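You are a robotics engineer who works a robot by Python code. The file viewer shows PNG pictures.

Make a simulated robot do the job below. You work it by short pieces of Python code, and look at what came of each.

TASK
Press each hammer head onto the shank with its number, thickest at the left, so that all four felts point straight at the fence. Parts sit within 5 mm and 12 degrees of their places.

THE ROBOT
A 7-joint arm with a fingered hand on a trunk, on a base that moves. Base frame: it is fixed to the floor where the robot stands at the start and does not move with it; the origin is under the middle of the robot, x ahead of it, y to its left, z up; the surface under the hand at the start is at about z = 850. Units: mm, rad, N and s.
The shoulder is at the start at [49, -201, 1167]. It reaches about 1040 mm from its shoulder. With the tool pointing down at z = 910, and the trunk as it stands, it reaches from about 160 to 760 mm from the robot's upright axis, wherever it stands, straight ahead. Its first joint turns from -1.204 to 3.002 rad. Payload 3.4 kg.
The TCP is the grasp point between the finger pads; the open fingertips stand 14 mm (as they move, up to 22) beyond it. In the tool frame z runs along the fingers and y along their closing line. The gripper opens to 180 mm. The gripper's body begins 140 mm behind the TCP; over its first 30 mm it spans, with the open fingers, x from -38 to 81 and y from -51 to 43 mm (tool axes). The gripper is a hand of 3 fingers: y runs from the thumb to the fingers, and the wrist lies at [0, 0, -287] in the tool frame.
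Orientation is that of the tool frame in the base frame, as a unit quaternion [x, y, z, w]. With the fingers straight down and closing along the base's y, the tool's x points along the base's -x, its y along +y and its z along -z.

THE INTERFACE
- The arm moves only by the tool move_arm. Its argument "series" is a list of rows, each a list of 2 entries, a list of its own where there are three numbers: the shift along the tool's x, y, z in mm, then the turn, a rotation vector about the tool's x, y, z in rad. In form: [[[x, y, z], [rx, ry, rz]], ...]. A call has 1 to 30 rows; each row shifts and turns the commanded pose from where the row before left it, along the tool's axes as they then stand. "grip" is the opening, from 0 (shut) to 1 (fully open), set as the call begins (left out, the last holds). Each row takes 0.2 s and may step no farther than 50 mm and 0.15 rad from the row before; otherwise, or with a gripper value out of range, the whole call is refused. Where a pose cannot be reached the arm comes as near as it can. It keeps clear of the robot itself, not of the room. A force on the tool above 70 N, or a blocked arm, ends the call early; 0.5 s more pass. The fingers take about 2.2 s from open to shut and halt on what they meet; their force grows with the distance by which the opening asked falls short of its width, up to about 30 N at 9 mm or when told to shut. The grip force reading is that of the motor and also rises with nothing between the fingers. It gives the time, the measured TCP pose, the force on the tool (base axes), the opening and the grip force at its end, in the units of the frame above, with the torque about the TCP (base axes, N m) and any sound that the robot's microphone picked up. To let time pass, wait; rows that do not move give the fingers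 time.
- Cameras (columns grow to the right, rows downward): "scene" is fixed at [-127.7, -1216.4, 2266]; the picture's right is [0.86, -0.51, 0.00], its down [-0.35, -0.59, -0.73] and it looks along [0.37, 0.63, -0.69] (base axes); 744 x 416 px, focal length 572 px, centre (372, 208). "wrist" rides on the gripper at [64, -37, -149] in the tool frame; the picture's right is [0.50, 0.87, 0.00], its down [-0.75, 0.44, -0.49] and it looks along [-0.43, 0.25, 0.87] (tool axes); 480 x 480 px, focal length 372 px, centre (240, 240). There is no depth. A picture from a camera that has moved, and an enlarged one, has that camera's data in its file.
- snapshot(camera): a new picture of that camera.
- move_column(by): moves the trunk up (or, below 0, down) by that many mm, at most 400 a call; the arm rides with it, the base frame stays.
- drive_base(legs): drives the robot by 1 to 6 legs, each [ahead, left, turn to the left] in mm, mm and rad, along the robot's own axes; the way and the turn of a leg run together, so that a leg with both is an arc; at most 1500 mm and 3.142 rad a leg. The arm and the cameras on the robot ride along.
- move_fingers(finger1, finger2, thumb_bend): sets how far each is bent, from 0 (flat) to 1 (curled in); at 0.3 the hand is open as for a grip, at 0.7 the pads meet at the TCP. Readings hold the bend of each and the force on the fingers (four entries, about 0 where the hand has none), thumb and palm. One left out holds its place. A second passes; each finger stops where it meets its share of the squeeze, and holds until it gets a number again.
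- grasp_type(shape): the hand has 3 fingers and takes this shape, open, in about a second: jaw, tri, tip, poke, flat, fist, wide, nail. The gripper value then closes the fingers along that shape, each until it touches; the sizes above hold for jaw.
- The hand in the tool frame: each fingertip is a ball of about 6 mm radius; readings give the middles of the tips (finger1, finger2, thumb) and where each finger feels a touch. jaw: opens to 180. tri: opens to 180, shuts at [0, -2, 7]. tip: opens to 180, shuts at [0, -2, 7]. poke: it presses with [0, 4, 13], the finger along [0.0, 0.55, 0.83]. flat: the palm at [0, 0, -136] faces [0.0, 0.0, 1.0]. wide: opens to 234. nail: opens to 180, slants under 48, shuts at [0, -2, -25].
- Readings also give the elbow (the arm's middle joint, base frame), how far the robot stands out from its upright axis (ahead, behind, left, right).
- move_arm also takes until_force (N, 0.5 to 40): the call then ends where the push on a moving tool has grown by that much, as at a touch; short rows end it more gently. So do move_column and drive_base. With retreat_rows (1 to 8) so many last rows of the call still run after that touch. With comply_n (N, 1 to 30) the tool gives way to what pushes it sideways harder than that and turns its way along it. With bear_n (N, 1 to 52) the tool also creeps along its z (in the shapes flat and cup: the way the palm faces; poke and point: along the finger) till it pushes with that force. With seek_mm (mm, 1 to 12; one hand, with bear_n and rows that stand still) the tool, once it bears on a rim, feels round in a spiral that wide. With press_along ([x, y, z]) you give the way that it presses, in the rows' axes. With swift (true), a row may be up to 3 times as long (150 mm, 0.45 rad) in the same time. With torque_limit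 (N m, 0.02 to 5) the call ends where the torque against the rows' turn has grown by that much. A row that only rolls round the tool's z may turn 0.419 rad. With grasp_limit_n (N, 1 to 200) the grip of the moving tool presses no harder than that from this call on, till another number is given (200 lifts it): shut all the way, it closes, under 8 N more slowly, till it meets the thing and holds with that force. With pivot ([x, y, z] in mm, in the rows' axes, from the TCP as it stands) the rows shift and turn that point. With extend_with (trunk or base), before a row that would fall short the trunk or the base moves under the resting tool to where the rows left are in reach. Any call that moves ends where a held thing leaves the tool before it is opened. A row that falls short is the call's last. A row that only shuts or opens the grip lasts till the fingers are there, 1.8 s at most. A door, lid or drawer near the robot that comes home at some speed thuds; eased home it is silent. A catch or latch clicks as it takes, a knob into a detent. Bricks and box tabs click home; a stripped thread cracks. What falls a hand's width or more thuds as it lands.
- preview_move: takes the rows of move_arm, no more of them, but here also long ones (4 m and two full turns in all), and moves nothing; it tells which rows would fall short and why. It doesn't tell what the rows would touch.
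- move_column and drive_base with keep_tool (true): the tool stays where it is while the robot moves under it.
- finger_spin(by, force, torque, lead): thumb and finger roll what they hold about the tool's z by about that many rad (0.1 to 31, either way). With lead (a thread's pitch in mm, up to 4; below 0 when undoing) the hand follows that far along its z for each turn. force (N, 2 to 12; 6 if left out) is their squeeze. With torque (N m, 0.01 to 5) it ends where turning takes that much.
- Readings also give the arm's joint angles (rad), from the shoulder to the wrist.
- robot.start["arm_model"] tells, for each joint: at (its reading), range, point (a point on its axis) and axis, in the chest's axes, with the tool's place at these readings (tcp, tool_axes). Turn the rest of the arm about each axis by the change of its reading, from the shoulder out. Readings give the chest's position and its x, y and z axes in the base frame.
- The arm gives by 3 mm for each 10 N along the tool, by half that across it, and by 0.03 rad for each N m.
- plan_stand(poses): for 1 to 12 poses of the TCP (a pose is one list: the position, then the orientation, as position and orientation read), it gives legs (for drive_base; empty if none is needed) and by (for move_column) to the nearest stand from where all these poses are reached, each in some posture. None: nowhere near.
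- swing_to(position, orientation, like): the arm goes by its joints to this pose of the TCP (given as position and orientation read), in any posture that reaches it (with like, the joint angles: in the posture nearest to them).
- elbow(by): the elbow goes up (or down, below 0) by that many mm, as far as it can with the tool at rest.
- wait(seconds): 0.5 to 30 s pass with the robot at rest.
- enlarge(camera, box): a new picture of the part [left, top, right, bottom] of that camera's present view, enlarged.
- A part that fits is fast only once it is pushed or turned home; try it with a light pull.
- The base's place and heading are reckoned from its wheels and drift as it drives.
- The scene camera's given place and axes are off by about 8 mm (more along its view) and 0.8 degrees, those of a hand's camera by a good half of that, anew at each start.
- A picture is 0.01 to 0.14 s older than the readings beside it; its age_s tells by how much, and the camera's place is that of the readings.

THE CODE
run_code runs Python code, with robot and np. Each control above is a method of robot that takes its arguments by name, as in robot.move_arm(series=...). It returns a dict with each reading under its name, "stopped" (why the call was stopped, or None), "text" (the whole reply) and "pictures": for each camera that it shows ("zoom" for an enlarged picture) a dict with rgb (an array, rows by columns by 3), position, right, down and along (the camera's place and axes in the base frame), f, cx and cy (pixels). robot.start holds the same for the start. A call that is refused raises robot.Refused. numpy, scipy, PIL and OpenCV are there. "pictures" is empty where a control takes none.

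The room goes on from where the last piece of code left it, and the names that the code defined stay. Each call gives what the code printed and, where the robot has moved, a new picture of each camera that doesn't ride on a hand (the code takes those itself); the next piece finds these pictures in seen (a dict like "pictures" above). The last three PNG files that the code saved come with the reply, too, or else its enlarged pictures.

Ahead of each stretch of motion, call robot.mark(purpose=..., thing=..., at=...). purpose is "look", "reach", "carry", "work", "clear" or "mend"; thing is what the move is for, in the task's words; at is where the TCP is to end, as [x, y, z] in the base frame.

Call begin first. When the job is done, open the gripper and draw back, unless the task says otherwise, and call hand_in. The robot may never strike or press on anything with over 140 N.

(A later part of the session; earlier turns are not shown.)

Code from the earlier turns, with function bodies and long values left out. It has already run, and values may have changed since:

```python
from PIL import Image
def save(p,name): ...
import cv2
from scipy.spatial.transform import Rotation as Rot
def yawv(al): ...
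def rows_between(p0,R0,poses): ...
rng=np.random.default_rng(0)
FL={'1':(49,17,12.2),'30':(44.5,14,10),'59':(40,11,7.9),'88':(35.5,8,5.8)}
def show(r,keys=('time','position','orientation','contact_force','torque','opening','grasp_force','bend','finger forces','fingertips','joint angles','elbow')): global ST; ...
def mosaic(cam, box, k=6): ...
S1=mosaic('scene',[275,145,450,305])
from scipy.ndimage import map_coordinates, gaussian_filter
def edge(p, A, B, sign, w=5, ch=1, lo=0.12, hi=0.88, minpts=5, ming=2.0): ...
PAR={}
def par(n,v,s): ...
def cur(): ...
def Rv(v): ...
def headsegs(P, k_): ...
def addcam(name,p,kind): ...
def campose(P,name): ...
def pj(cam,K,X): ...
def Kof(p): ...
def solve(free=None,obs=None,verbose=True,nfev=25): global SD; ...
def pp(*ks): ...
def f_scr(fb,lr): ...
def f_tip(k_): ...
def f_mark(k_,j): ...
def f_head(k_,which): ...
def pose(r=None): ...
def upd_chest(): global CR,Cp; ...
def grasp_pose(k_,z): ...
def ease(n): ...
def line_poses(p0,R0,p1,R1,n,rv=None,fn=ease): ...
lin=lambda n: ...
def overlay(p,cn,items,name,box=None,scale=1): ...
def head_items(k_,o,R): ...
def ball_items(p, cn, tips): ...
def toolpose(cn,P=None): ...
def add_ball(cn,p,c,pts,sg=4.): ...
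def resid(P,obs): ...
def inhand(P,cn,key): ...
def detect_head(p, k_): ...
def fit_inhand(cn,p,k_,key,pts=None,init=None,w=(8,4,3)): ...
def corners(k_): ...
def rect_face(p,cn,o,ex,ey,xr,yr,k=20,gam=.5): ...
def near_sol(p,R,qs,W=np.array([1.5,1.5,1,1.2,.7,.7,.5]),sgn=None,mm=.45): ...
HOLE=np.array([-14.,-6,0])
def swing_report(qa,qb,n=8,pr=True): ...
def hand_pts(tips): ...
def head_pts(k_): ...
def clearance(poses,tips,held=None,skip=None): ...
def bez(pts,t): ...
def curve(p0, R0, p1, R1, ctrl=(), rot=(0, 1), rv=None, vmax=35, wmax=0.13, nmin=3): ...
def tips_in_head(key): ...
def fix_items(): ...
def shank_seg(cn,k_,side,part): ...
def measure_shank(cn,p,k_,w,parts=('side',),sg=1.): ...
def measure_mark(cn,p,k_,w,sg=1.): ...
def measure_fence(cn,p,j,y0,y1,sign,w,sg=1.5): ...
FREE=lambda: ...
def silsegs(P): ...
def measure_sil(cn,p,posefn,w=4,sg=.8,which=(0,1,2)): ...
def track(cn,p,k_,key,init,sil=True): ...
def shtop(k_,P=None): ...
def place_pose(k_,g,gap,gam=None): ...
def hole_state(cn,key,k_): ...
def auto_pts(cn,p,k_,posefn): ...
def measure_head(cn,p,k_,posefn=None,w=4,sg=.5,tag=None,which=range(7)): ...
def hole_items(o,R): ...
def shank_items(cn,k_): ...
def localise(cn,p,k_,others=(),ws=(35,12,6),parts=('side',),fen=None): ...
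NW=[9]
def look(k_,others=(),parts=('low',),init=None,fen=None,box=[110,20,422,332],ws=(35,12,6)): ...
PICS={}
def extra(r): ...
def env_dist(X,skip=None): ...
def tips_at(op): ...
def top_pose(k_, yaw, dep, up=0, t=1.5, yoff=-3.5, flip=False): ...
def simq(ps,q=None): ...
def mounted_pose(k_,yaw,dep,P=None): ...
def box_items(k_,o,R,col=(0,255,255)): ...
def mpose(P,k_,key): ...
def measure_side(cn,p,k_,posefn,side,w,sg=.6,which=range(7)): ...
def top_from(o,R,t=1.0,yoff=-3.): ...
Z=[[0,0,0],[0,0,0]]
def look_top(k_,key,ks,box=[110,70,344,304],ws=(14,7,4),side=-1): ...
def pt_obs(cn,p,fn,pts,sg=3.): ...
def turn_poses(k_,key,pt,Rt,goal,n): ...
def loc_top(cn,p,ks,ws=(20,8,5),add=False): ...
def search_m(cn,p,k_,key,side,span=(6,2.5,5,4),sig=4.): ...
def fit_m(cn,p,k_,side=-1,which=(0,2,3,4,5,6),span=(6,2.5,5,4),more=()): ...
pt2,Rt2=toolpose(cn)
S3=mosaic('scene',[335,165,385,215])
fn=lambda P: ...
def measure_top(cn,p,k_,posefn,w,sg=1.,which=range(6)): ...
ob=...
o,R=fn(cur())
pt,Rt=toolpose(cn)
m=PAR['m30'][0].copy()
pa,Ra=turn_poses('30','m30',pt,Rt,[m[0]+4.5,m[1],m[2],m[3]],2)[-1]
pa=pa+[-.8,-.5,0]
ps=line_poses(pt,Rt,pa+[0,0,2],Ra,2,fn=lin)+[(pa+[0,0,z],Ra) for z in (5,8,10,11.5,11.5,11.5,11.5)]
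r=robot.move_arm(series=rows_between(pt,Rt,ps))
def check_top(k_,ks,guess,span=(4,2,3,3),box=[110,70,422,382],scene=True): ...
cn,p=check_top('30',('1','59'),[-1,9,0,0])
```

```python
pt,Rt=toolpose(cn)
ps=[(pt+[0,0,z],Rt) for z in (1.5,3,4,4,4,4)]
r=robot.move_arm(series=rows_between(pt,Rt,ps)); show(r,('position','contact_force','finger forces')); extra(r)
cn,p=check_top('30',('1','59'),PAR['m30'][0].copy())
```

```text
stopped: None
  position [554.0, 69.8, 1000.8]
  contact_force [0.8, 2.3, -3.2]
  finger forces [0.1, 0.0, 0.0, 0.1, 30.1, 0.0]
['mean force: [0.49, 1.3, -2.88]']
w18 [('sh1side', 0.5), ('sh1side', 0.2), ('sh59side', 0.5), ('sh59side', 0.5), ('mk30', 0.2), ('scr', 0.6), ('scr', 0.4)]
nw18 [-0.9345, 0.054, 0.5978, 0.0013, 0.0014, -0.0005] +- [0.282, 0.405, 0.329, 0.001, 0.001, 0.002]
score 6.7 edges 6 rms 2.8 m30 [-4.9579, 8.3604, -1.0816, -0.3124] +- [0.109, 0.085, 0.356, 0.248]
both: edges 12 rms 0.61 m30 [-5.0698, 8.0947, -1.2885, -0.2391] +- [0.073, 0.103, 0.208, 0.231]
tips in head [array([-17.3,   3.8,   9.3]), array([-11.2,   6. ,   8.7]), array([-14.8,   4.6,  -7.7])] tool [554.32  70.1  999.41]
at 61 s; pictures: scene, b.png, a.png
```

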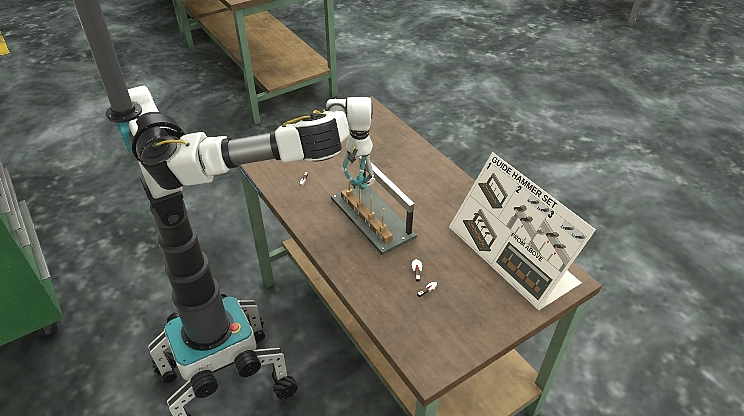

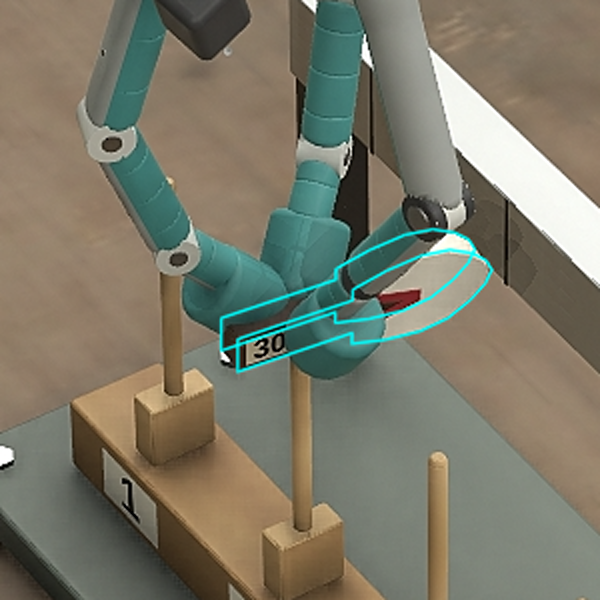

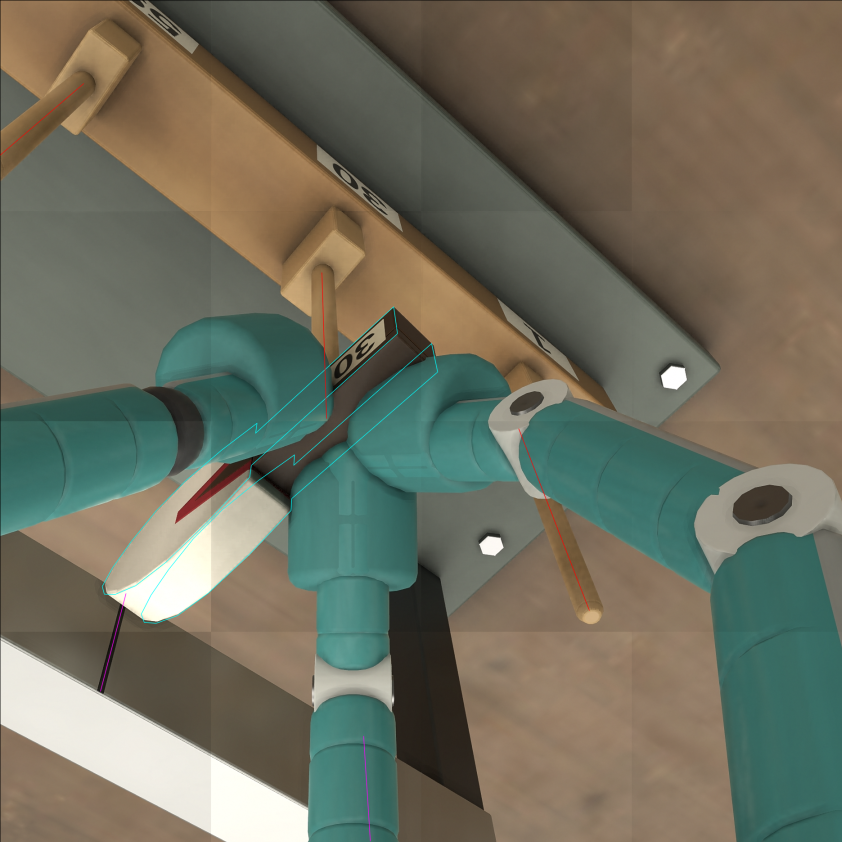

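```python
pt,Rt=toolpose(cn); P=dict(cur()); P['m30']=np.array([0,8.3,0,0.]); pG,RG=top_from(*mpose(P,'30','m30'),t=1.5)
print(pG-pt,np.degrees(Rot.from_matrix(RG@Rt.T).as_rotvec()))
robot.mark(purpose='mend',thing='hammer head 30',at=[float(x) for x in pG])
off=np.array([0,0,-1.7])
ps=[(pt+off,Rt)]+line_poses(pt+off,Rt,pG+off,RG,3)
r=robot.move_arm(series=rows_between(pt,Rt,ps),grip=28/180); show(r,('position','contact_force','opening','finger forces','fingertips'))
r=robot.move_arm(series=[Z]*4,grip=6/180); show(r); extra(r)
cn,p=check_top('30',('1','59'),[-1,8.3,0,0])
```

```text
[ 3.22  1.11 -1.49] [ -1.47  -1.01 -10.15]
stopped: None
  position [557.6, 70.4, 998.8]
  contact_force [0.8, -0.5, -0.2]
  opening 28.4
  finger forces [0.0, 0.0, 0.0, 0.0, 0.0, 0.0]
  fingertips [[18.4, 9.9, 8.3], [-17.9, 10.5, 7.6], [0.0, -20.0, 7.0]]
stopped: None
  time 64.0
  position [556.5, 69.9, 998.4]
  orientation [-0.032, 0.999, 0.0, 0.001]
  contact_force [-0.6, -0.1, 0.1]
  torque [0.01, 0.03, 0.0]
  opening 17.1
  grasp_force 29.7
  bend [0.71, 0.7, 0.66]
  finger forces [0.0, 0.0, 0.1, 0.0, 28.0, 0.0]
  fingertips [[0.5, 6.2, 4.6], [-5.1, 5.3, 4.6], [-0.2, -10.6, 5.9]]
  joint angles [1.888, 0.557, -2.171, 1.754, 1.77, -1.11, -0.564]
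  elbow [312.0, -158.4, 1442.2]
['mean force: [0.13, 0.54, 0.02]']
w19 [('sh1side', 0.2), ('sh59side', 0.6), ('sh59side', 0.3), ('mk1', 0.0), ('mk30', 0.2), ('scr', 0.6), ('scr', 0.4)]
nw19 [-1.2931, 0.0446, 0.2657, 0.0018, 0.0016, 0.0011] +- [0.278, 0.421, 0.342, 0.001, 0.001, 0.001]
score 6.1 edges 6 rms 2.81 m30 [-5.197, 8.3165, -1.9596, -0.0524] +- [0.095, 0.105, 0.424, 0.235]
both: edges 12 rms 0.75 m30 [-5.3562, 7.9797, -1.9107, 0.0276] +- [0.06, 0.104, 0.232, 0.215]
tips in head [array([-15.6,   3.7,   9.2]), array([-9.9,  3.9,  8.8]), array([-13.3,   2.5,  -7.5])] tool [557.52  71.28 998.1 ]
at 64 s; pictures: scene, b.png, a.png
```

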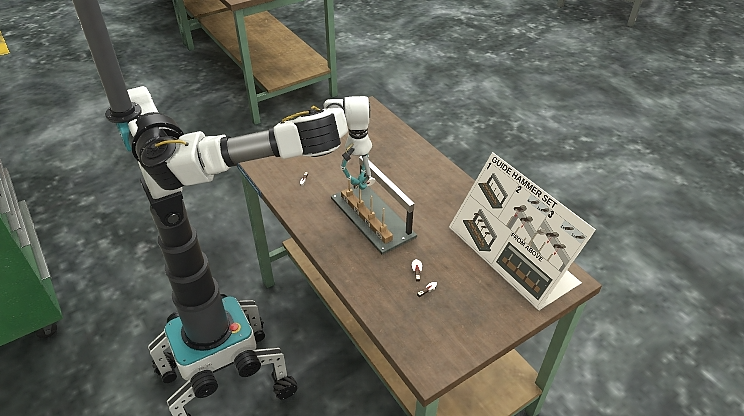

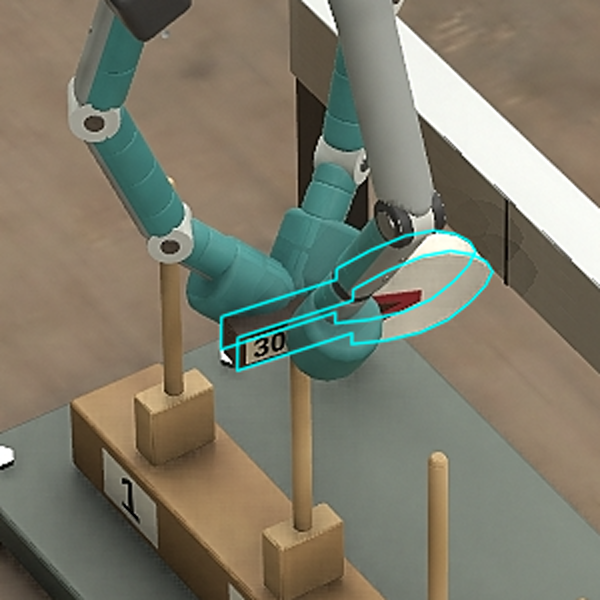

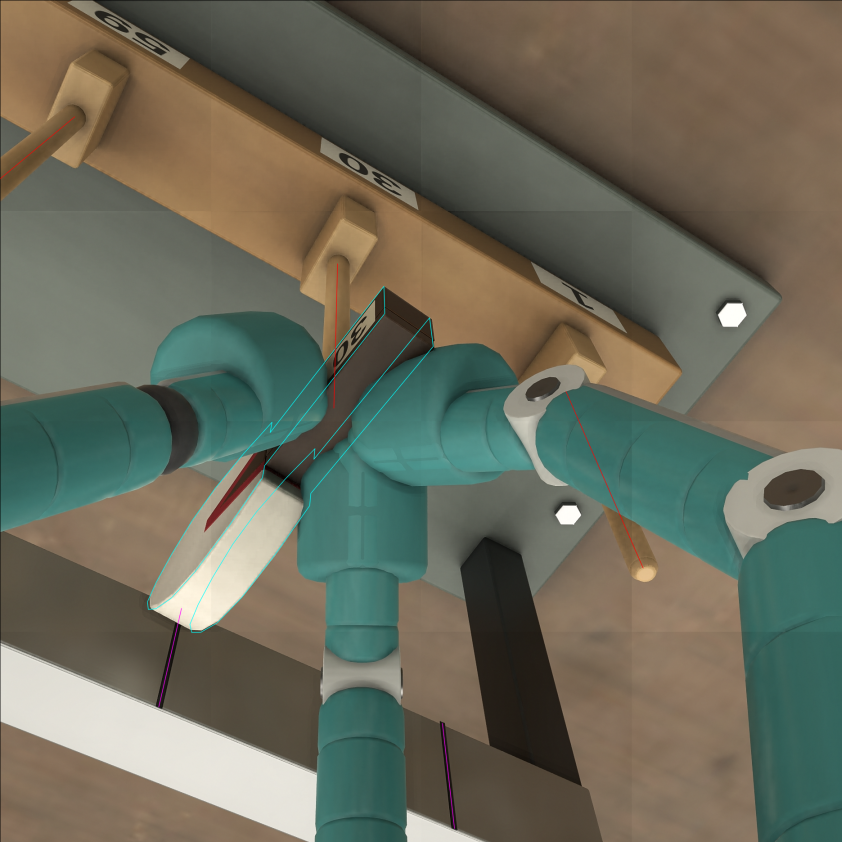

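```python
r=robot.move_fingers(finger1=0.67,finger2=0.67,thumb_bend=0.71); show(r); extra(r); print([l for l in r['text'].split('\n') if l.startswith('touch')])
cn,p=check_top('30',('1','59'),[-2,8.,-1,0])
```

```text
stopped: None
  time 65.2
  position [558.5, 70.4, 1001.4]
  orientation [-0.031, 1.0, -0.001, 0.002]
  contact_force [1.0, 0.7, 3.1]
  torque [-0.06, 0.02, 0.02]
  opening 11.6
  grasp_force 7.0
  bend [0.64, 0.66, 0.7]
  finger forces [4.0, 3.0, 0.0, 0.0, 6.5, 0.0]
  fingertips [[19.3, 3.8, 9.2], [-13.7, 7.0, 7.4], [-0.3, -13.0, 13.9]]
  joint angles [1.892, 0.555, -2.169, 1.752, 1.772, -1.114, -0.562]
  elbow [311.9, -157.1, 1441.5]
['mean force: [0.31, -1.12, 2.57]']
['touch: [[19.3, 0.3, 10.0], [-14.8, 2.1, 7.8], [0.2, -8.7, 14.4]]']
w20 [('sh1side', 0.2), ('sh1side', 0.4), ('sh59side', 0.4), ('sh59side', 0.3), ('mk1', 0.1), ('mk30', 0.1), ('scr', 0.5), ('scr', 0.3)]
nw20 [-0.3519, 0.6711, 0.2056, -0.0002, 0.0015, -0.0001] +- [0.274, 0.413, 0.338, 0.001, 0.001, 0.001]
score 3.4 edges 4 rms 1.81 m30 [4.8345, 5.3989, -5.3797, -6.7644] +- [0.264, 0.281, 1.755, 0.439]
both: edges 8 rms 0.95 m30 [5.0562, 6.762, -3.0267, -7.4929] +- [0.163, 0.435, 1.044, 0.223]
tips in head [array([-32.4,  -1.3,   9.1]), array([0.6, 2.3, 9.9]), array([-14.1,  -2.5,  -9.6])] tool [ 557.89   71.6  1001.09]
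at 65 s; pictures: scene, b.png, a.png
```

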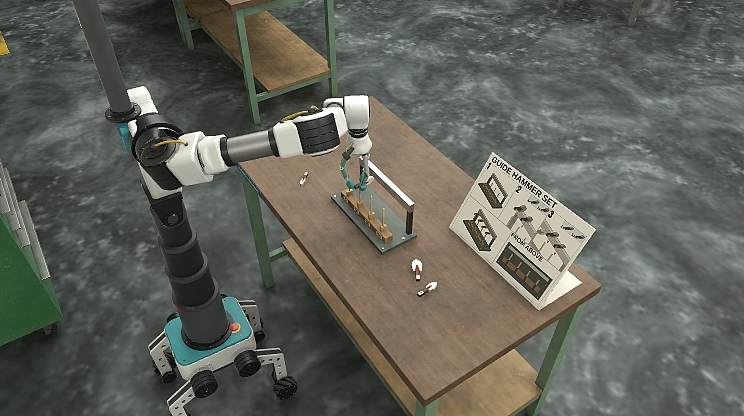

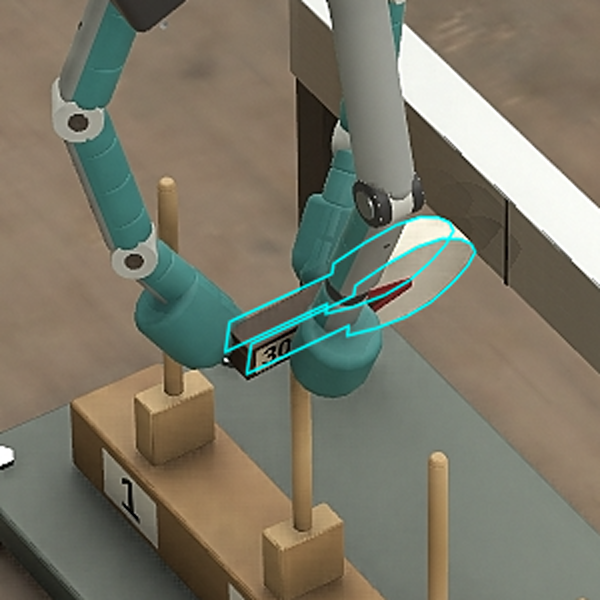

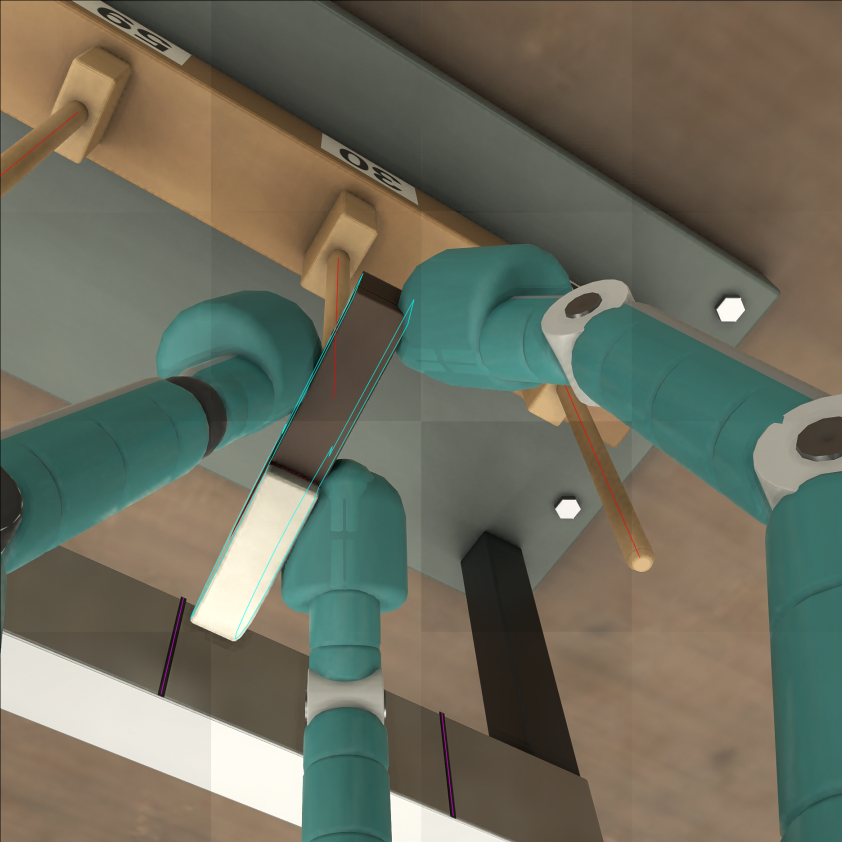

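```python
def scene_at(k_):
    u,v=pj(campose(cur(),'S'),Kof(S1),shtop(k_))/6+[275,145]; return mosaic('scene',[int(u)-24,int(v)-26,int(u)+26,int(v)+24])
S=scene_at('30'); fn=lambda P:mpose(P,'30','m30')
Image.fromarray(cv2.resize((255*(S['rgb'][80:240,70:260]/255.)**.75).astype(np.uint8),None,fx=5,fy=5,interpolation=cv2.INTER_CUBIC)).save('a.png')
Image.fromarray((255*(p['rgb'][560:1480,380:1000]/255.)**.7).astype(np.uint8)).save('b.png')
```

```text
at 65 s; pictures: a.png, b.png
```

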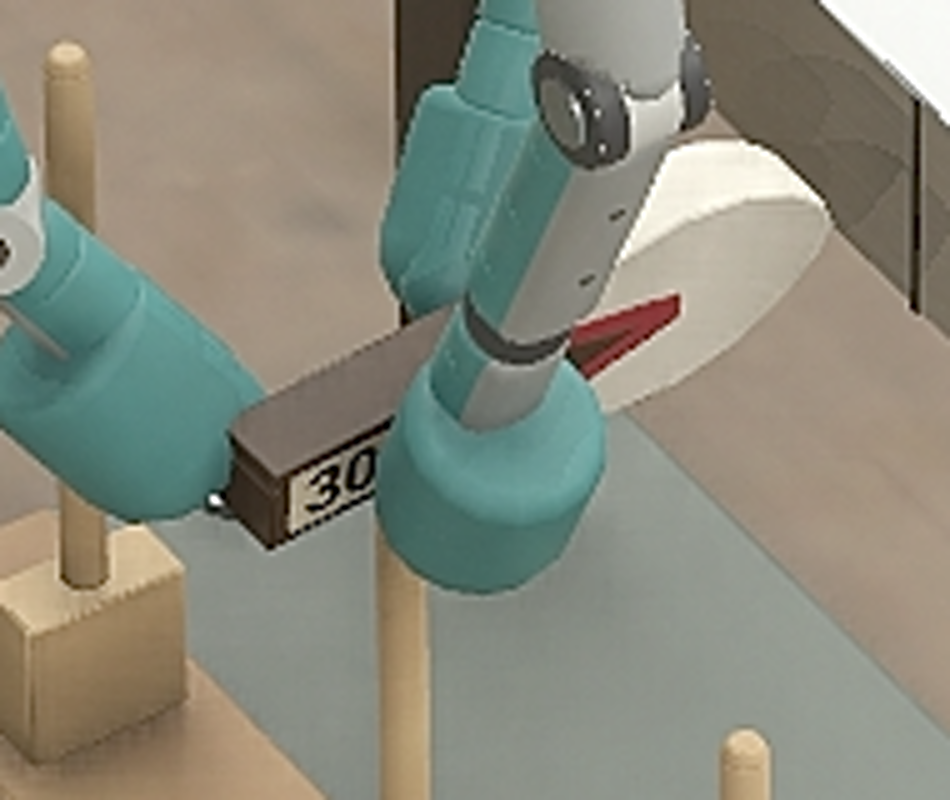

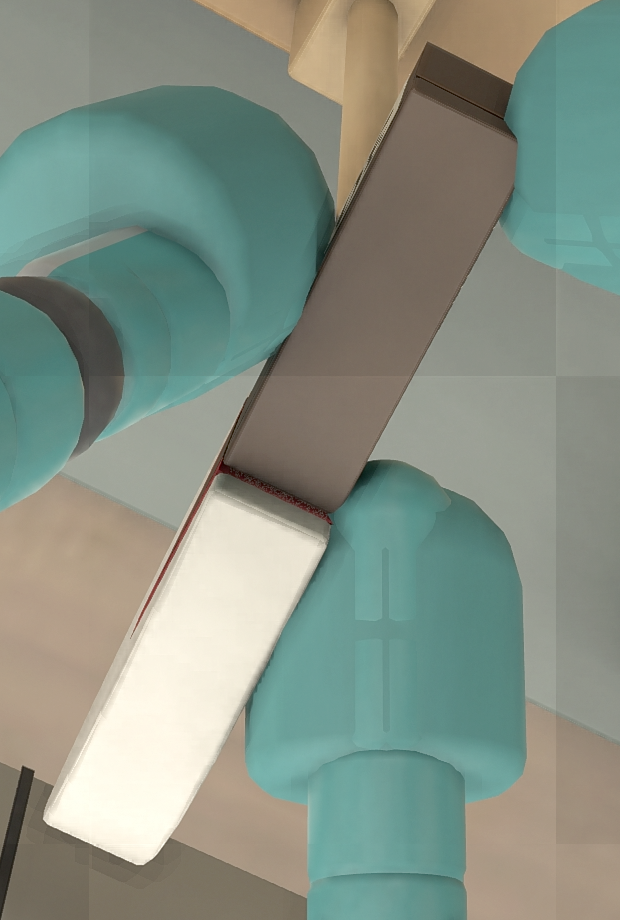

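```python
def mpose(P,k_,key):
    m=P[key]; yaw,dep,pit,rol=m[:4]; a=yawv(yaw+np.degrees(P['fx'][2])); h=np.array([0,0,1.]); R=np.column_stack([a,h,np.cross(h,a)])
    R=R@Rv([0,0,np.radians(pit)])@Rv([np.radians(rol),0,0]); mm=dep/2-1
    return shtop(k_,P)-[0,0,dep-mm]-R@(HOLE+[0,mm,0])+(np.r_[m[4:6],0] if len(m)>4 else 0),R
par('mx',[5,7,-2,-7,0,0],[10,3,6,8,2,2]); fx_=lambda P:mpose(P,'30','mx')
ob=pt_obs(cn,p,fx_,[(X,np.array(uv)+[380,560]) for X,uv in (((-36,-6,-5),(429,42)),((-36,6,-5),(413,88)),((0,6,-5),(223,462)),((0,6,5),(333,514)),((0,10,-5),(217,478)),((0,10,5),(331,531)),((21.6,2.07,-5.15),(131,638)))],3)
ob+=pt_obs('S',S,fx_,[(X,np.array(uv)/5+[70,80]) for X,uv in (((-36,6,5),(229,430)),((-36,6,-5),(276,478)),((-36,-6,-5),(270,551)),((21.6,2.07,-5.15),(679,293)),((21.6,-2.07,-5.15),(679,317)))],.5)
solve(['mx'],ob); pp('mx')
o,R=fx_(cur()); pt,Rt=toolpose(cn); print('tips in head',[((pt+Rt@np.array(t)-o)@R).round(1) for t in ST['fingertips']])
overlay(p,cn,box_items('30',o,R),'a.png',box=[380,560,1000,1480])
```

```text
rms 1.1998995441333506 bad [('i', 'S', [-3.5, -1.4])]
mx [4.8679, 8.9495, 0.1364, -6.7633, 0.2979, 0.2244] +- [0.255, 0.272, 0.354, 0.934, 0.155, 0.175]
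tips in head [array([-32.5,   2. ,   9.1]), array([0.6, 3.8, 9.8]), array([-14.4,  -0.4,  -9.7])]
at 65 s; pictures: a.png
```

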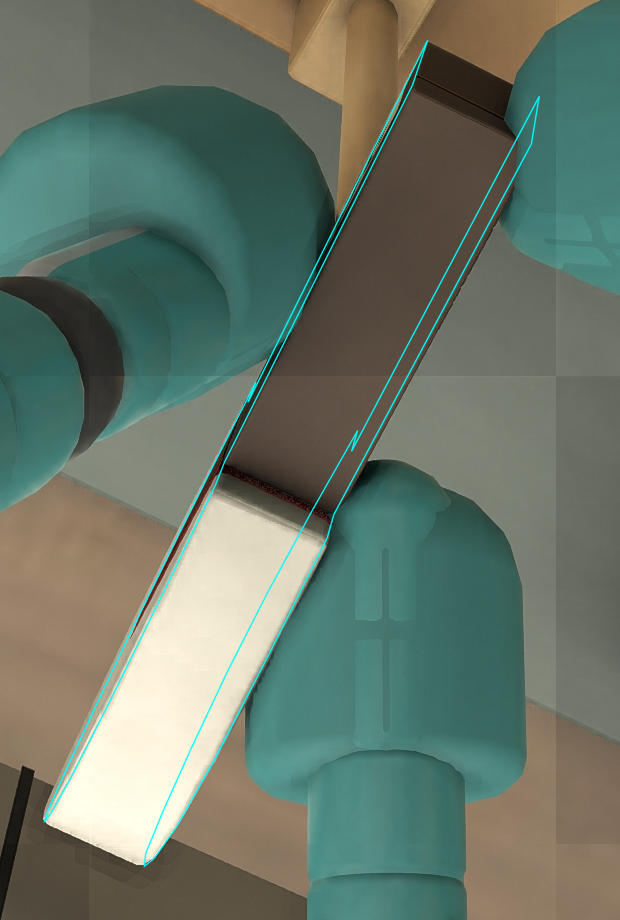

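```python
P=dict(cur()); P['m30']=np.array([4,9.0,0,0.]); pG,RG=top_from(*mpose(P,'30','m30'),t=0.5,yoff=-2.5)
pt,Rt=toolpose(cn); off=np.array([0,0,2.0])   # the hand is pushed up by about that much now
print(pG-pt)
ps=[(pt,Rt)]+line_poses(pt,Rt,pG+off,RG,2)
r=robot.move_arm(series=rows_between(pt,Rt,ps),grip=28/180); show(r,('position','contact_force','opening','finger forces','fingertips'))
r=robot.move_arm(series=[Z]*4,grip=0); show(r); extra(r)
cn,p=check_top('30',('1','59'),[0,8.8,0,0])
```

```text
[-0.49 -0.9  -4.86]
stopped: None
  position [557.4, 70.2, 996.8]
  contact_force [-0.3, 0.1, 0.1]
  opening 27.8
  finger forces [0.0, 0.1, 0.0, 0.1, 0.1, 0.0]
  fingertips [[18.7, 10.4, 8.0], [-18.0, 9.9, 6.9], [-0.8, -21.0, 7.2]]
stopped: None
  time 69.3
  position [557.0, 70.8, 995.5]
  orientation [-0.066, 0.998, 0.003, 0.001]
  contact_force [0.6, 2.1, 0.3]
  torque [0.01, -0.02, -0.04]
  opening 12.0
  grasp_force 30.1
  bend [0.7, 0.71, 0.66]
  finger forces [32.5, 33.3, 0.0, 0.0, 30.7, 0.1]
  fingertips [[4.0, 6.3, 4.9], [0.1, 5.7, 4.9], [0.4, -11.2, 5.0]]
  joint angles [1.878, 0.562, -2.164, 1.751, 1.763, -1.112, -0.635]
  elbow [312.2, -161.9, 1436.6]
['mean force: [0.36, 1.13, 0.07]']
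w21 [('sh1side', 0.3), ('sh1side', 0.2), ('sh59side', 0.1), ('sh59side', 0.1), ('mk30', 0.2), ('scr', 0.8), ('scr', 0.4)]
nw21 [-0.6328, 0.164, 0.0971, 0.0018, 0.0018, 0.0005] +- [0.276, 0.405, 0.338, 0.001, 0.001, 0.002]
Traceback (most recent call last):
  File "code50", line 8, in check_top
    cn,p=look_top(k_,key,(),box=box); lo=loc_top(cn,p,ks); ob=fit_m(cn,p,k_,span=span); fn=lambda P:mpose(P,k_,key)
                                                              ~~~~~^^^^^^^^^^^^^^^^^^^
  File "code47", line 36, in fit_m
    obs=measure_side(cn,p,k_,fn,side,w,which=which); solve([key],obs+list(more),verbose=False)
                                                     ~~~~~^^^^^^^^^^^^^^^^^^^^^^^^^^^^^^^^^^^^
  File "code15", line 90, in solve
    s=least_squares(f,x0,method='lm',max_nfev=nfev*(len(x0)+1)); Q=un(s.x)
  File "code15", line 88, in f
    r=np.concatenate(resid(un(x),obs)); r=np.sign(r)*np.sqrt(2*4*(np.sqrt(1+r*r/4)-1)+1e-12)
ValueError: need at least one array to concatenate
at 69 s; pictures: scene, a.png
```

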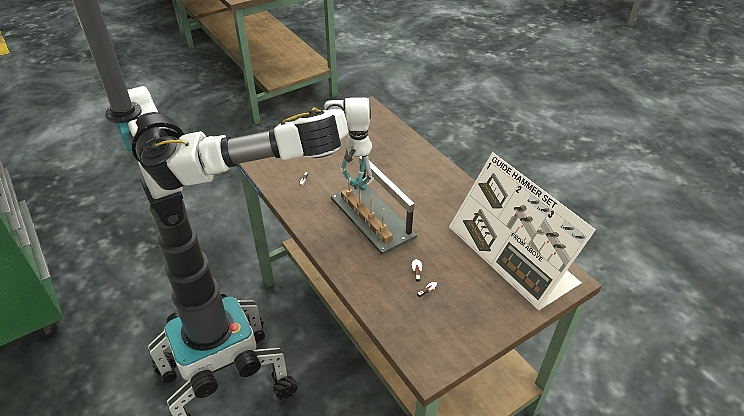

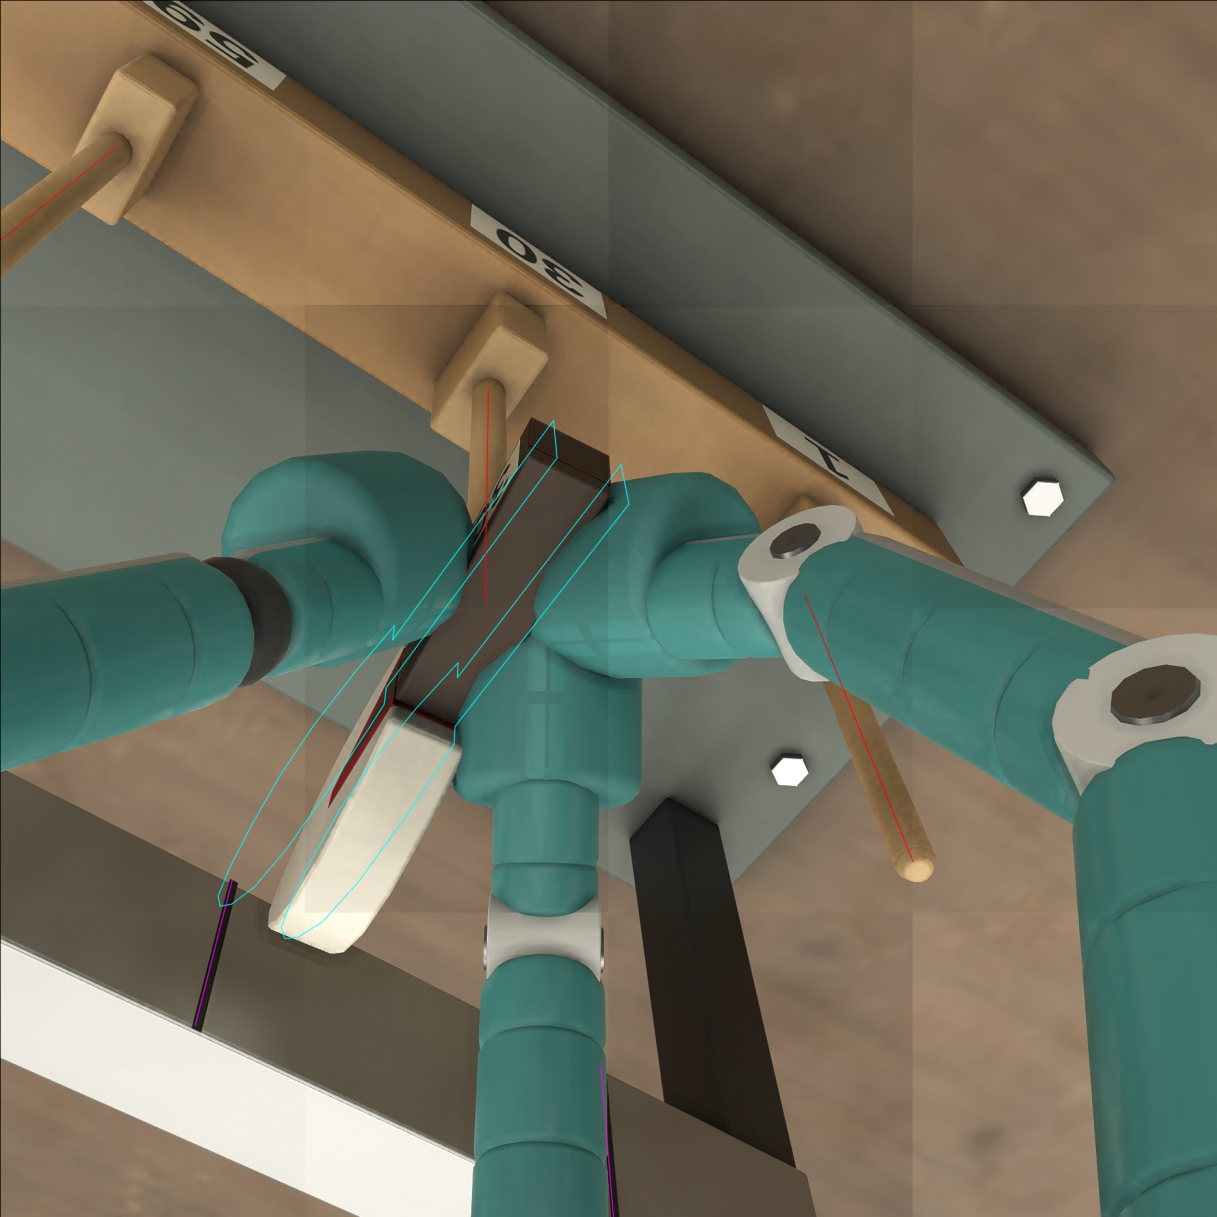

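```python
def topsegs(k_):
    L,W,B=FL[k_]; e=4.9
    return [((-36,-6,-4.5),(-36,-6,4.5)),((-35,-6,-5),(-26,-6,-5)),((L-.4,0,-4),(L-.4,0,4)),((.49*L,W-.3,e),(.69*L,.9*W-.3,e)),((.69*L,.9*W-.3,e),(.85*L,.62*W-.3,e)),
            ((0,max(B,6)-.2,-4),(0,max(B,6)-.2,4)),((.49*L,-W+.3,-e),(.69*L,-.9*W+.3,-e)),((.69*L,-.9*W+.3,-e),(.85*L,-.62*W+.3,-e)),((.24*L,-.91*W+.3,-e),(.49*L,-W+.3,-e))]
def measure_segs(cn,p,posefn,segs,w,sg,tag='t'):
    P=cur(); cam=campose(P,cn); out=[]
    for i,s in enumerate(segs):
        def f(P,s=np.array(s,float)):
            o,R=posefn(P); return o+s@R.T
        uv=pj(cam,Kof(p),f(P))
        if np.linalg.norm(uv[1]-uv[0])<5: continue
        m=edge(p,uv[0],uv[1],0,w=w,ming=2.)
        if m is not None: out.append((tag+str(i),cn,Kof(p),'ln',f,m,sg))
    return out
def search2(views,k_,key,span):
    # views: (cam name, picture, blur, segments, signs (0 = either), weights)
    P=dict(cur()); V=[]
    for cn,p,sig,segs,sg,wt in views:
        g=gaussian_filter(np.sqrt(p['rgb'][...,1].astype(np.float32)),sig); gy,gx=np.gradient(g); s=np.array(segs,float)
        V.append((campose(P,cn),Kof(p),gx*sig,gy*sig,s[:,0],s[:,1],np.array(sg),np.array(wt)))
    ts=np.linspace(.1,.9,7)
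    def sc(m):
        P[key]=m; o,R=mpose(P,k_,key); tot=0
        for cam,K,gx,gy,A,B,sg,wt in V:
            a=pj(cam,K,o+A@R.T); b=pj(cam,K,o+B@R.T); d=b-a; d/=np.linalg.norm(d,axis=1)[:,None]
            X=a[:,None]+(b-a)[:,None]*ts[None,:,None]; c=[X[...,1]-.5,X[...,0]-.5]
            v=np.tanh(.8*(map_coordinates(gx,c,order=1)*d[:,1:]-map_coordinates(gy,c,order=1)*d[:,:1])).mean(1)
            tot+=(np.where(sg==0,np.abs(v),v*sg)*wt).sum()
        return tot
    m0=PAR[key][0].copy(); span=np.array(span,float); C=m0+rng.uniform(-1,1,(3000,4))*span; S=np.array([sc(m) for m in C])
    for s in (.2,.08,.03):
        top=C[np.argsort(-S)[:15]]; C=np.vstack([top,np.repeat(top,30,0)+rng.normal(0,s,(450,4))*span]); S=np.array([sc(m) for m in C])
    PAR[key][0]=C[S.argmax()]; return S.max()
def fit_both(k_,cn,p,guess,span=(9,2,4,5),lo=None,scene_side=-1,S=None):
    key='m'+k_; par(key,guess,[10,2,5,4]); fn=lambda P:mpose(P,k_,key); S=scene_at(k_) if S is None else S
    hs=headsegs(cur(),k_); side=lambda sd:([(np.array(a)*[1,1,sd],np.array(b)*[1,1,sd]) for a,b,_ in hs],[s[2]*sd for s in hs])
    ts=topsegs(k_); s1,g1=side(-1); s2,g2=side(scene_side)
    s=search2([(cn,p,4.,s1+ts,g1+[0]*len(ts),[.5,0,.5,.3,.7,.2,.7]+[1.5,.7,1.5,1,1,1.5,.5,.5,.5]),('S',S,1.3,s2,g2,[1,.3,1,1,1,1,1])],k_,key,span)
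    for w in (7,5):
        o,R=fn(cur()); v=campose(cur(),cn)[0]-o; graze=-(v@R[:,2])/np.linalg.norm(v)
        ob=measure_segs(cn,p,fn,ts,w+2,2.5)+measure_side('S',S,k_,fn,scene_side,w/2.5,sg=.3,which=(0,2,3,4,5,6))
        if graze>.15: ob+=measure_side(cn,p,k_,fn,-1,w,which=(0,2,3,4,5,6),sg=.8)
        solve([key]+(['n'+cn] if lo else []),ob+(lo or []),verbose=False)
    print('score',round(s,1),'edges',len(ob),'rms',np.sqrt(np.mean(np.concatenate(resid(cur(),ob))**2)).round(2),end=' '); pp(key)
    o,R=fn(cur()); pt2,Rt2=toolpose(cn); print('tips in head',[((pt2+Rt2@np.array(t)-o)@R).round(1).tolist() for t in ST['fingertips']],'tool',pt2,'hand yaw',np.degrees(np.arctan2(-Rt2[1,0],-Rt2[0,0])-cur()['fx'][2]).round(1))
    overlay(p,cn,box_items(k_,o,R)+fix_items(),'a.png',scale=.45); overlay(S,'S',box_items(k_,o,R),'b.png',scale=2)
def check_top(k_,ks,guess,span=(9,2,4,5),box=[110,70,422,382],scene_side=-1):
    NW[0]+=1; cn='w%d'%NW[0]; p=mosaic('wrist',box); addcam(cn,p,'wrist'); PICS[cn]=p; save(p,'a.png')
    lo=loc_top(cn,p,ks); fit_both(k_,cn,p,guess,span,lo,scene_side); return cn,p
cn='w21'; p=PICS[cn]; fit_both('30',cn,p,[7,8.8,0,0],lo=loc_top(cn,p,('1','59')))
```

```text
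w21 [('sh1side', 0.3), ('sh1side', 0.2), ('sh59side', 0.1), ('sh59side', 0.1), ('mk30', 0.2), ('scr', 0.8), ('scr', 0.4)]
nw21 [-0.6352, 0.1622, 0.0997, 0.0018, 0.0018, 0.0005] +- [0.276, 0.405, 0.338, 0.001, 0.001, 0.002]
score 10.6 edges 12 rms 1.43 m30 [6.8469, 8.0838, 0.0586, -3.1865] +- [0.139, 0.13, 0.264, 0.452]
tips in head [[-17.6, -1.0, 8.9], [-13.8, -1.0, 8.1], [-14.8, -0.2, -8.8]] tool [557.39  70.43 993.96] hand yaw 4.2
at 69 s; pictures: a.png, b.png
```

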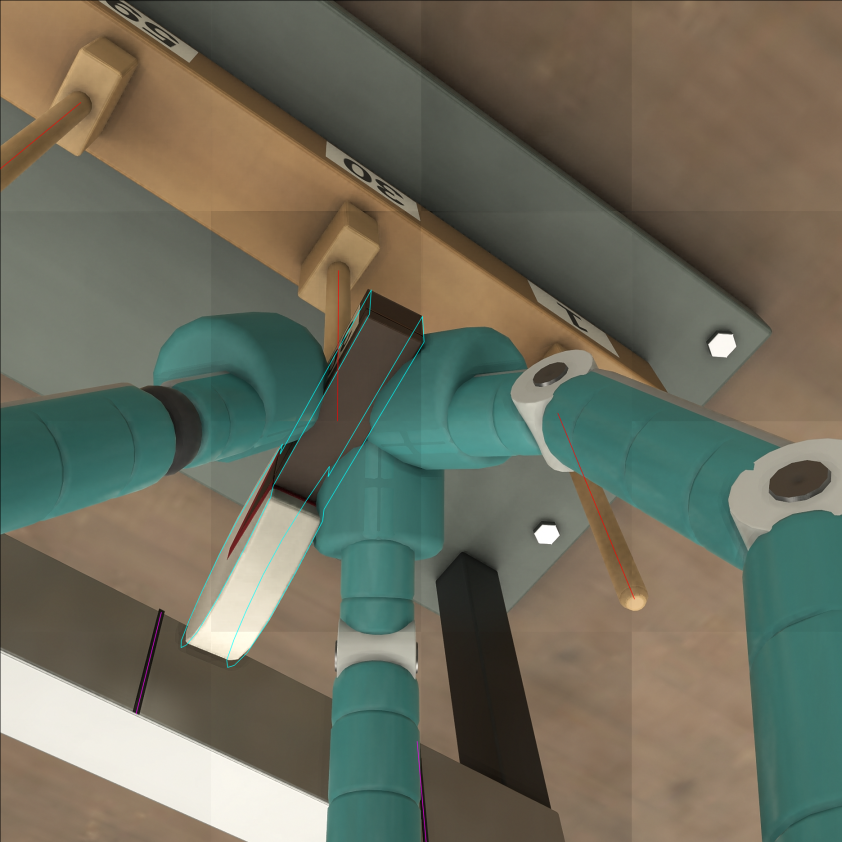

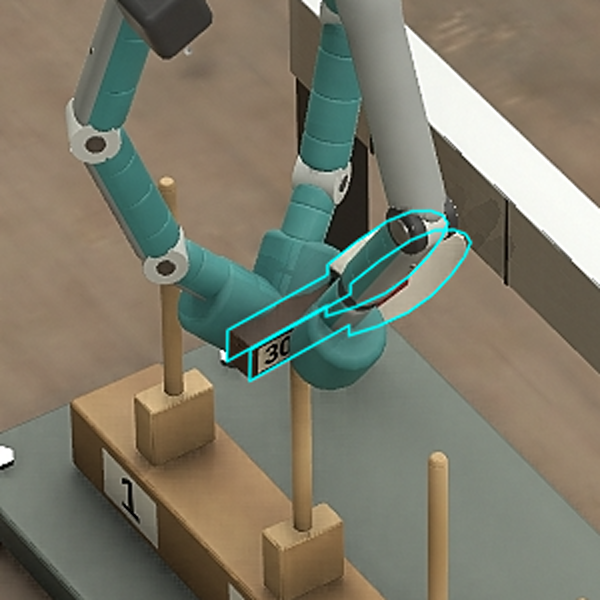

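```python
pt,Rt=toolpose(cn); m=PAR['m30'][0].copy()
tp=turn_poses('30','m30',pt,Rt,[-1.0,m[1],0,-1],3); pa,Ra=tp[-1]
ps=tp+[(pa-[0,0,2.1*i],Ra) for i in range(1,7)]; ps+=[ps[-1]]*2
robot.mark(purpose='work',thing='hammer head 30',at=[float(x) for x in pa-[0,0,3]])
r=robot.move_arm(series=rows_between(pt,Rt,ps),until_force=24); show(r); extra(r)
cn,p=check_top('30',('1','59'),[1,9,0,0])
```

```text
stopped: None
  time 72.2
  position [557.9, 71.4, 990.7]
  orientation [0.002, 1.0, -0.018, 0.002]
  contact_force [-2.5, 3.1, 14.5]
  torque [-0.03, 0.04, 0.04]
  opening 13.8
  grasp_force 29.7
  bend [0.71, 0.72, 0.65]
  finger forces [33.9, 36.8, 0.1, 0.0, 36.3, 0.1]
  fingertips [[5.1, 3.3, 3.7], [0.7, 3.9, 4.6], [0.0, -12.1, 5.7]]
  joint angles [1.869, 0.531, -2.173, 1.733, 1.747, -1.126, -0.48]
  elbow [314.0, -148.7, 1436.9]
['mean force: [-1.33, 3.62, 14.76]']
w22 [('sh1side', 0.3), ('sh1side', 0.7), ('sh59side', 0.1), ('mk30', 0.2), ('scr', 0.8), ('scr', 0.1)]
nw22 [-0.6207, 0.3104, -0.5185, 0.0005, 0.0019, 0.0011] +- [0.274, 0.419, 0.382, 0.001, 0.001, 0.002]
score 11.6 edges 14 rms 1.44 m30 [5.1853, 9.1881, 4.0009, -0.5367] +- [0.12, 0.121, 0.274, 0.37]
tips in head [[-17.3, -1.9, 8.0], [-13.0, -3.1, 7.9], [-14.7, -3.4, -8.1]] tool [558.28  72.45 990.35] hand yaw -3.5
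at 72 s; pictures: scene, a.png, b.png
```

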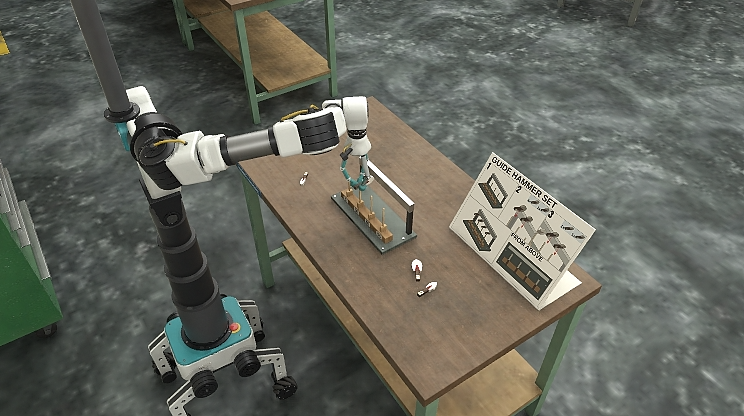

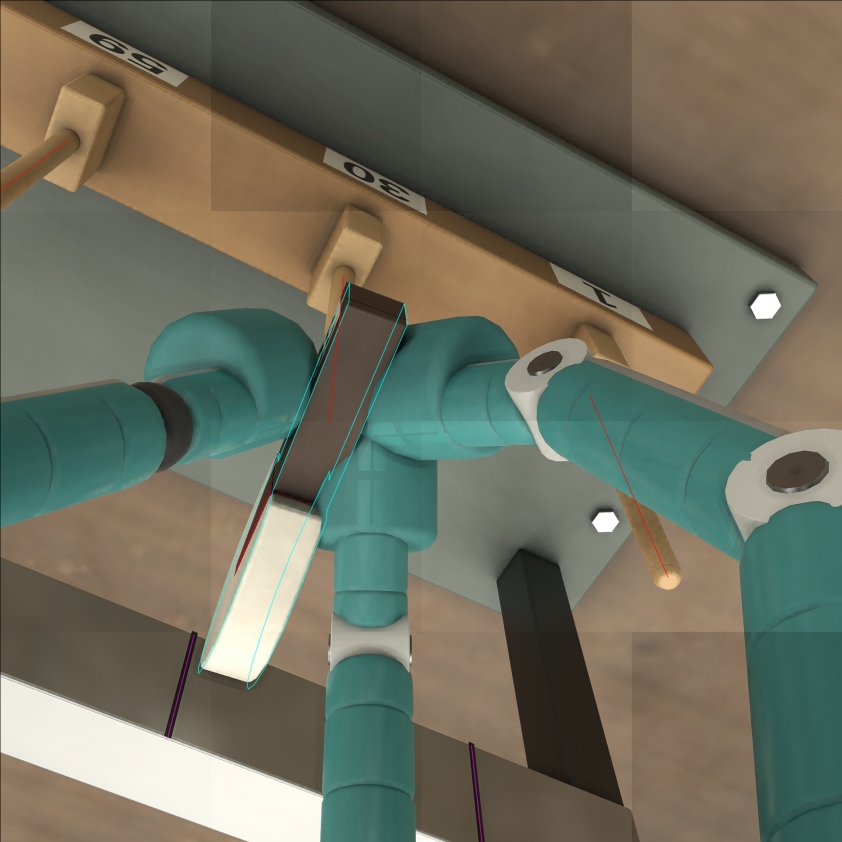

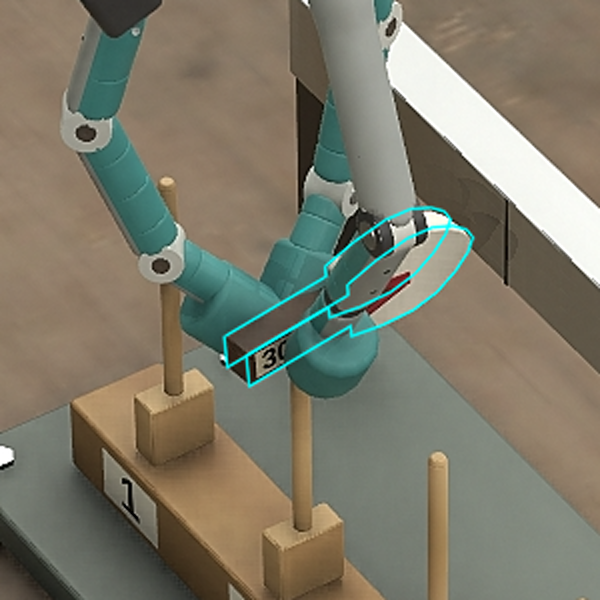

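```python
pt,Rt=toolpose(cn)
P=dict(cur()); P['m30']=np.array([0,9.2,0,0.]); pG,RG=top_from(*mpose(P,'30','m30'),t=-1.5,yoff=-4.5)
r=robot.move_arm(series=rows_between(pt,Rt,[(pt+[0,.7,4],Rt),(pt+[.4,1.4,8],Rt)])); show(r,('position','contact_force'))
pt1=pt+[0,0,1.3]
ps=[(pt1+[0,0,1.5],Rt)]+line_poses(pt1+[0,0,1.5],Rt,pG+[0,0,1.5],RG,2)
r=robot.move_arm(series=rows_between(pt1,Rt,ps),grip=26/180); show(r,('position','contact_force','opening','finger forces','fingertips')); extra(r)
cn,p=check_top('30',('1','59'),[4,9,0,0])
```

```text
stopped: None
  position [558.8, 72.0, 992.6]
  contact_force [-0.3, 1.9, 2.2]
stopped: None
  position [558.0, 72.6, 995.7]
  contact_force [-0.5, 0.0, 0.0]
  opening 30.4
  finger forces [0.0, 0.0, 0.0, 0.0, 0.0, 0.0]
  fingertips [[16.9, 10.0, 7.0], [-20.6, 10.4, 7.0], [-0.4, -21.9, 6.9]]
[]
w23 [('sh1side', 0.3), ('sh1side', 0.4), ('sh59side', 0.3), ('mk1', 0.1), ('mk30', 0.2), ('scr', 0.5), ('scr', 0.4)]
nw23 [-0.4436, 0.4858, 0.7953, 0.0009, 0.001, -0.0001] +- [0.28, 0.431, 0.35, 0.001, 0.001, 0.001]
score 10.9 edges 12 rms 1.18 m30 [5.4985, 8.5461, 3.316, -2.6097] +- [0.124, 0.157, 0.298, 0.373]
tips in head [[-29.9, -0.7, 16.6], [7.4, -2.9, 13.0], [-16.0, 0.0, -17.0]] tool [556.78  72.9  995.2 ] hand yaw -0.4
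at 74 s; pictures: scene, a.png, b.png
```

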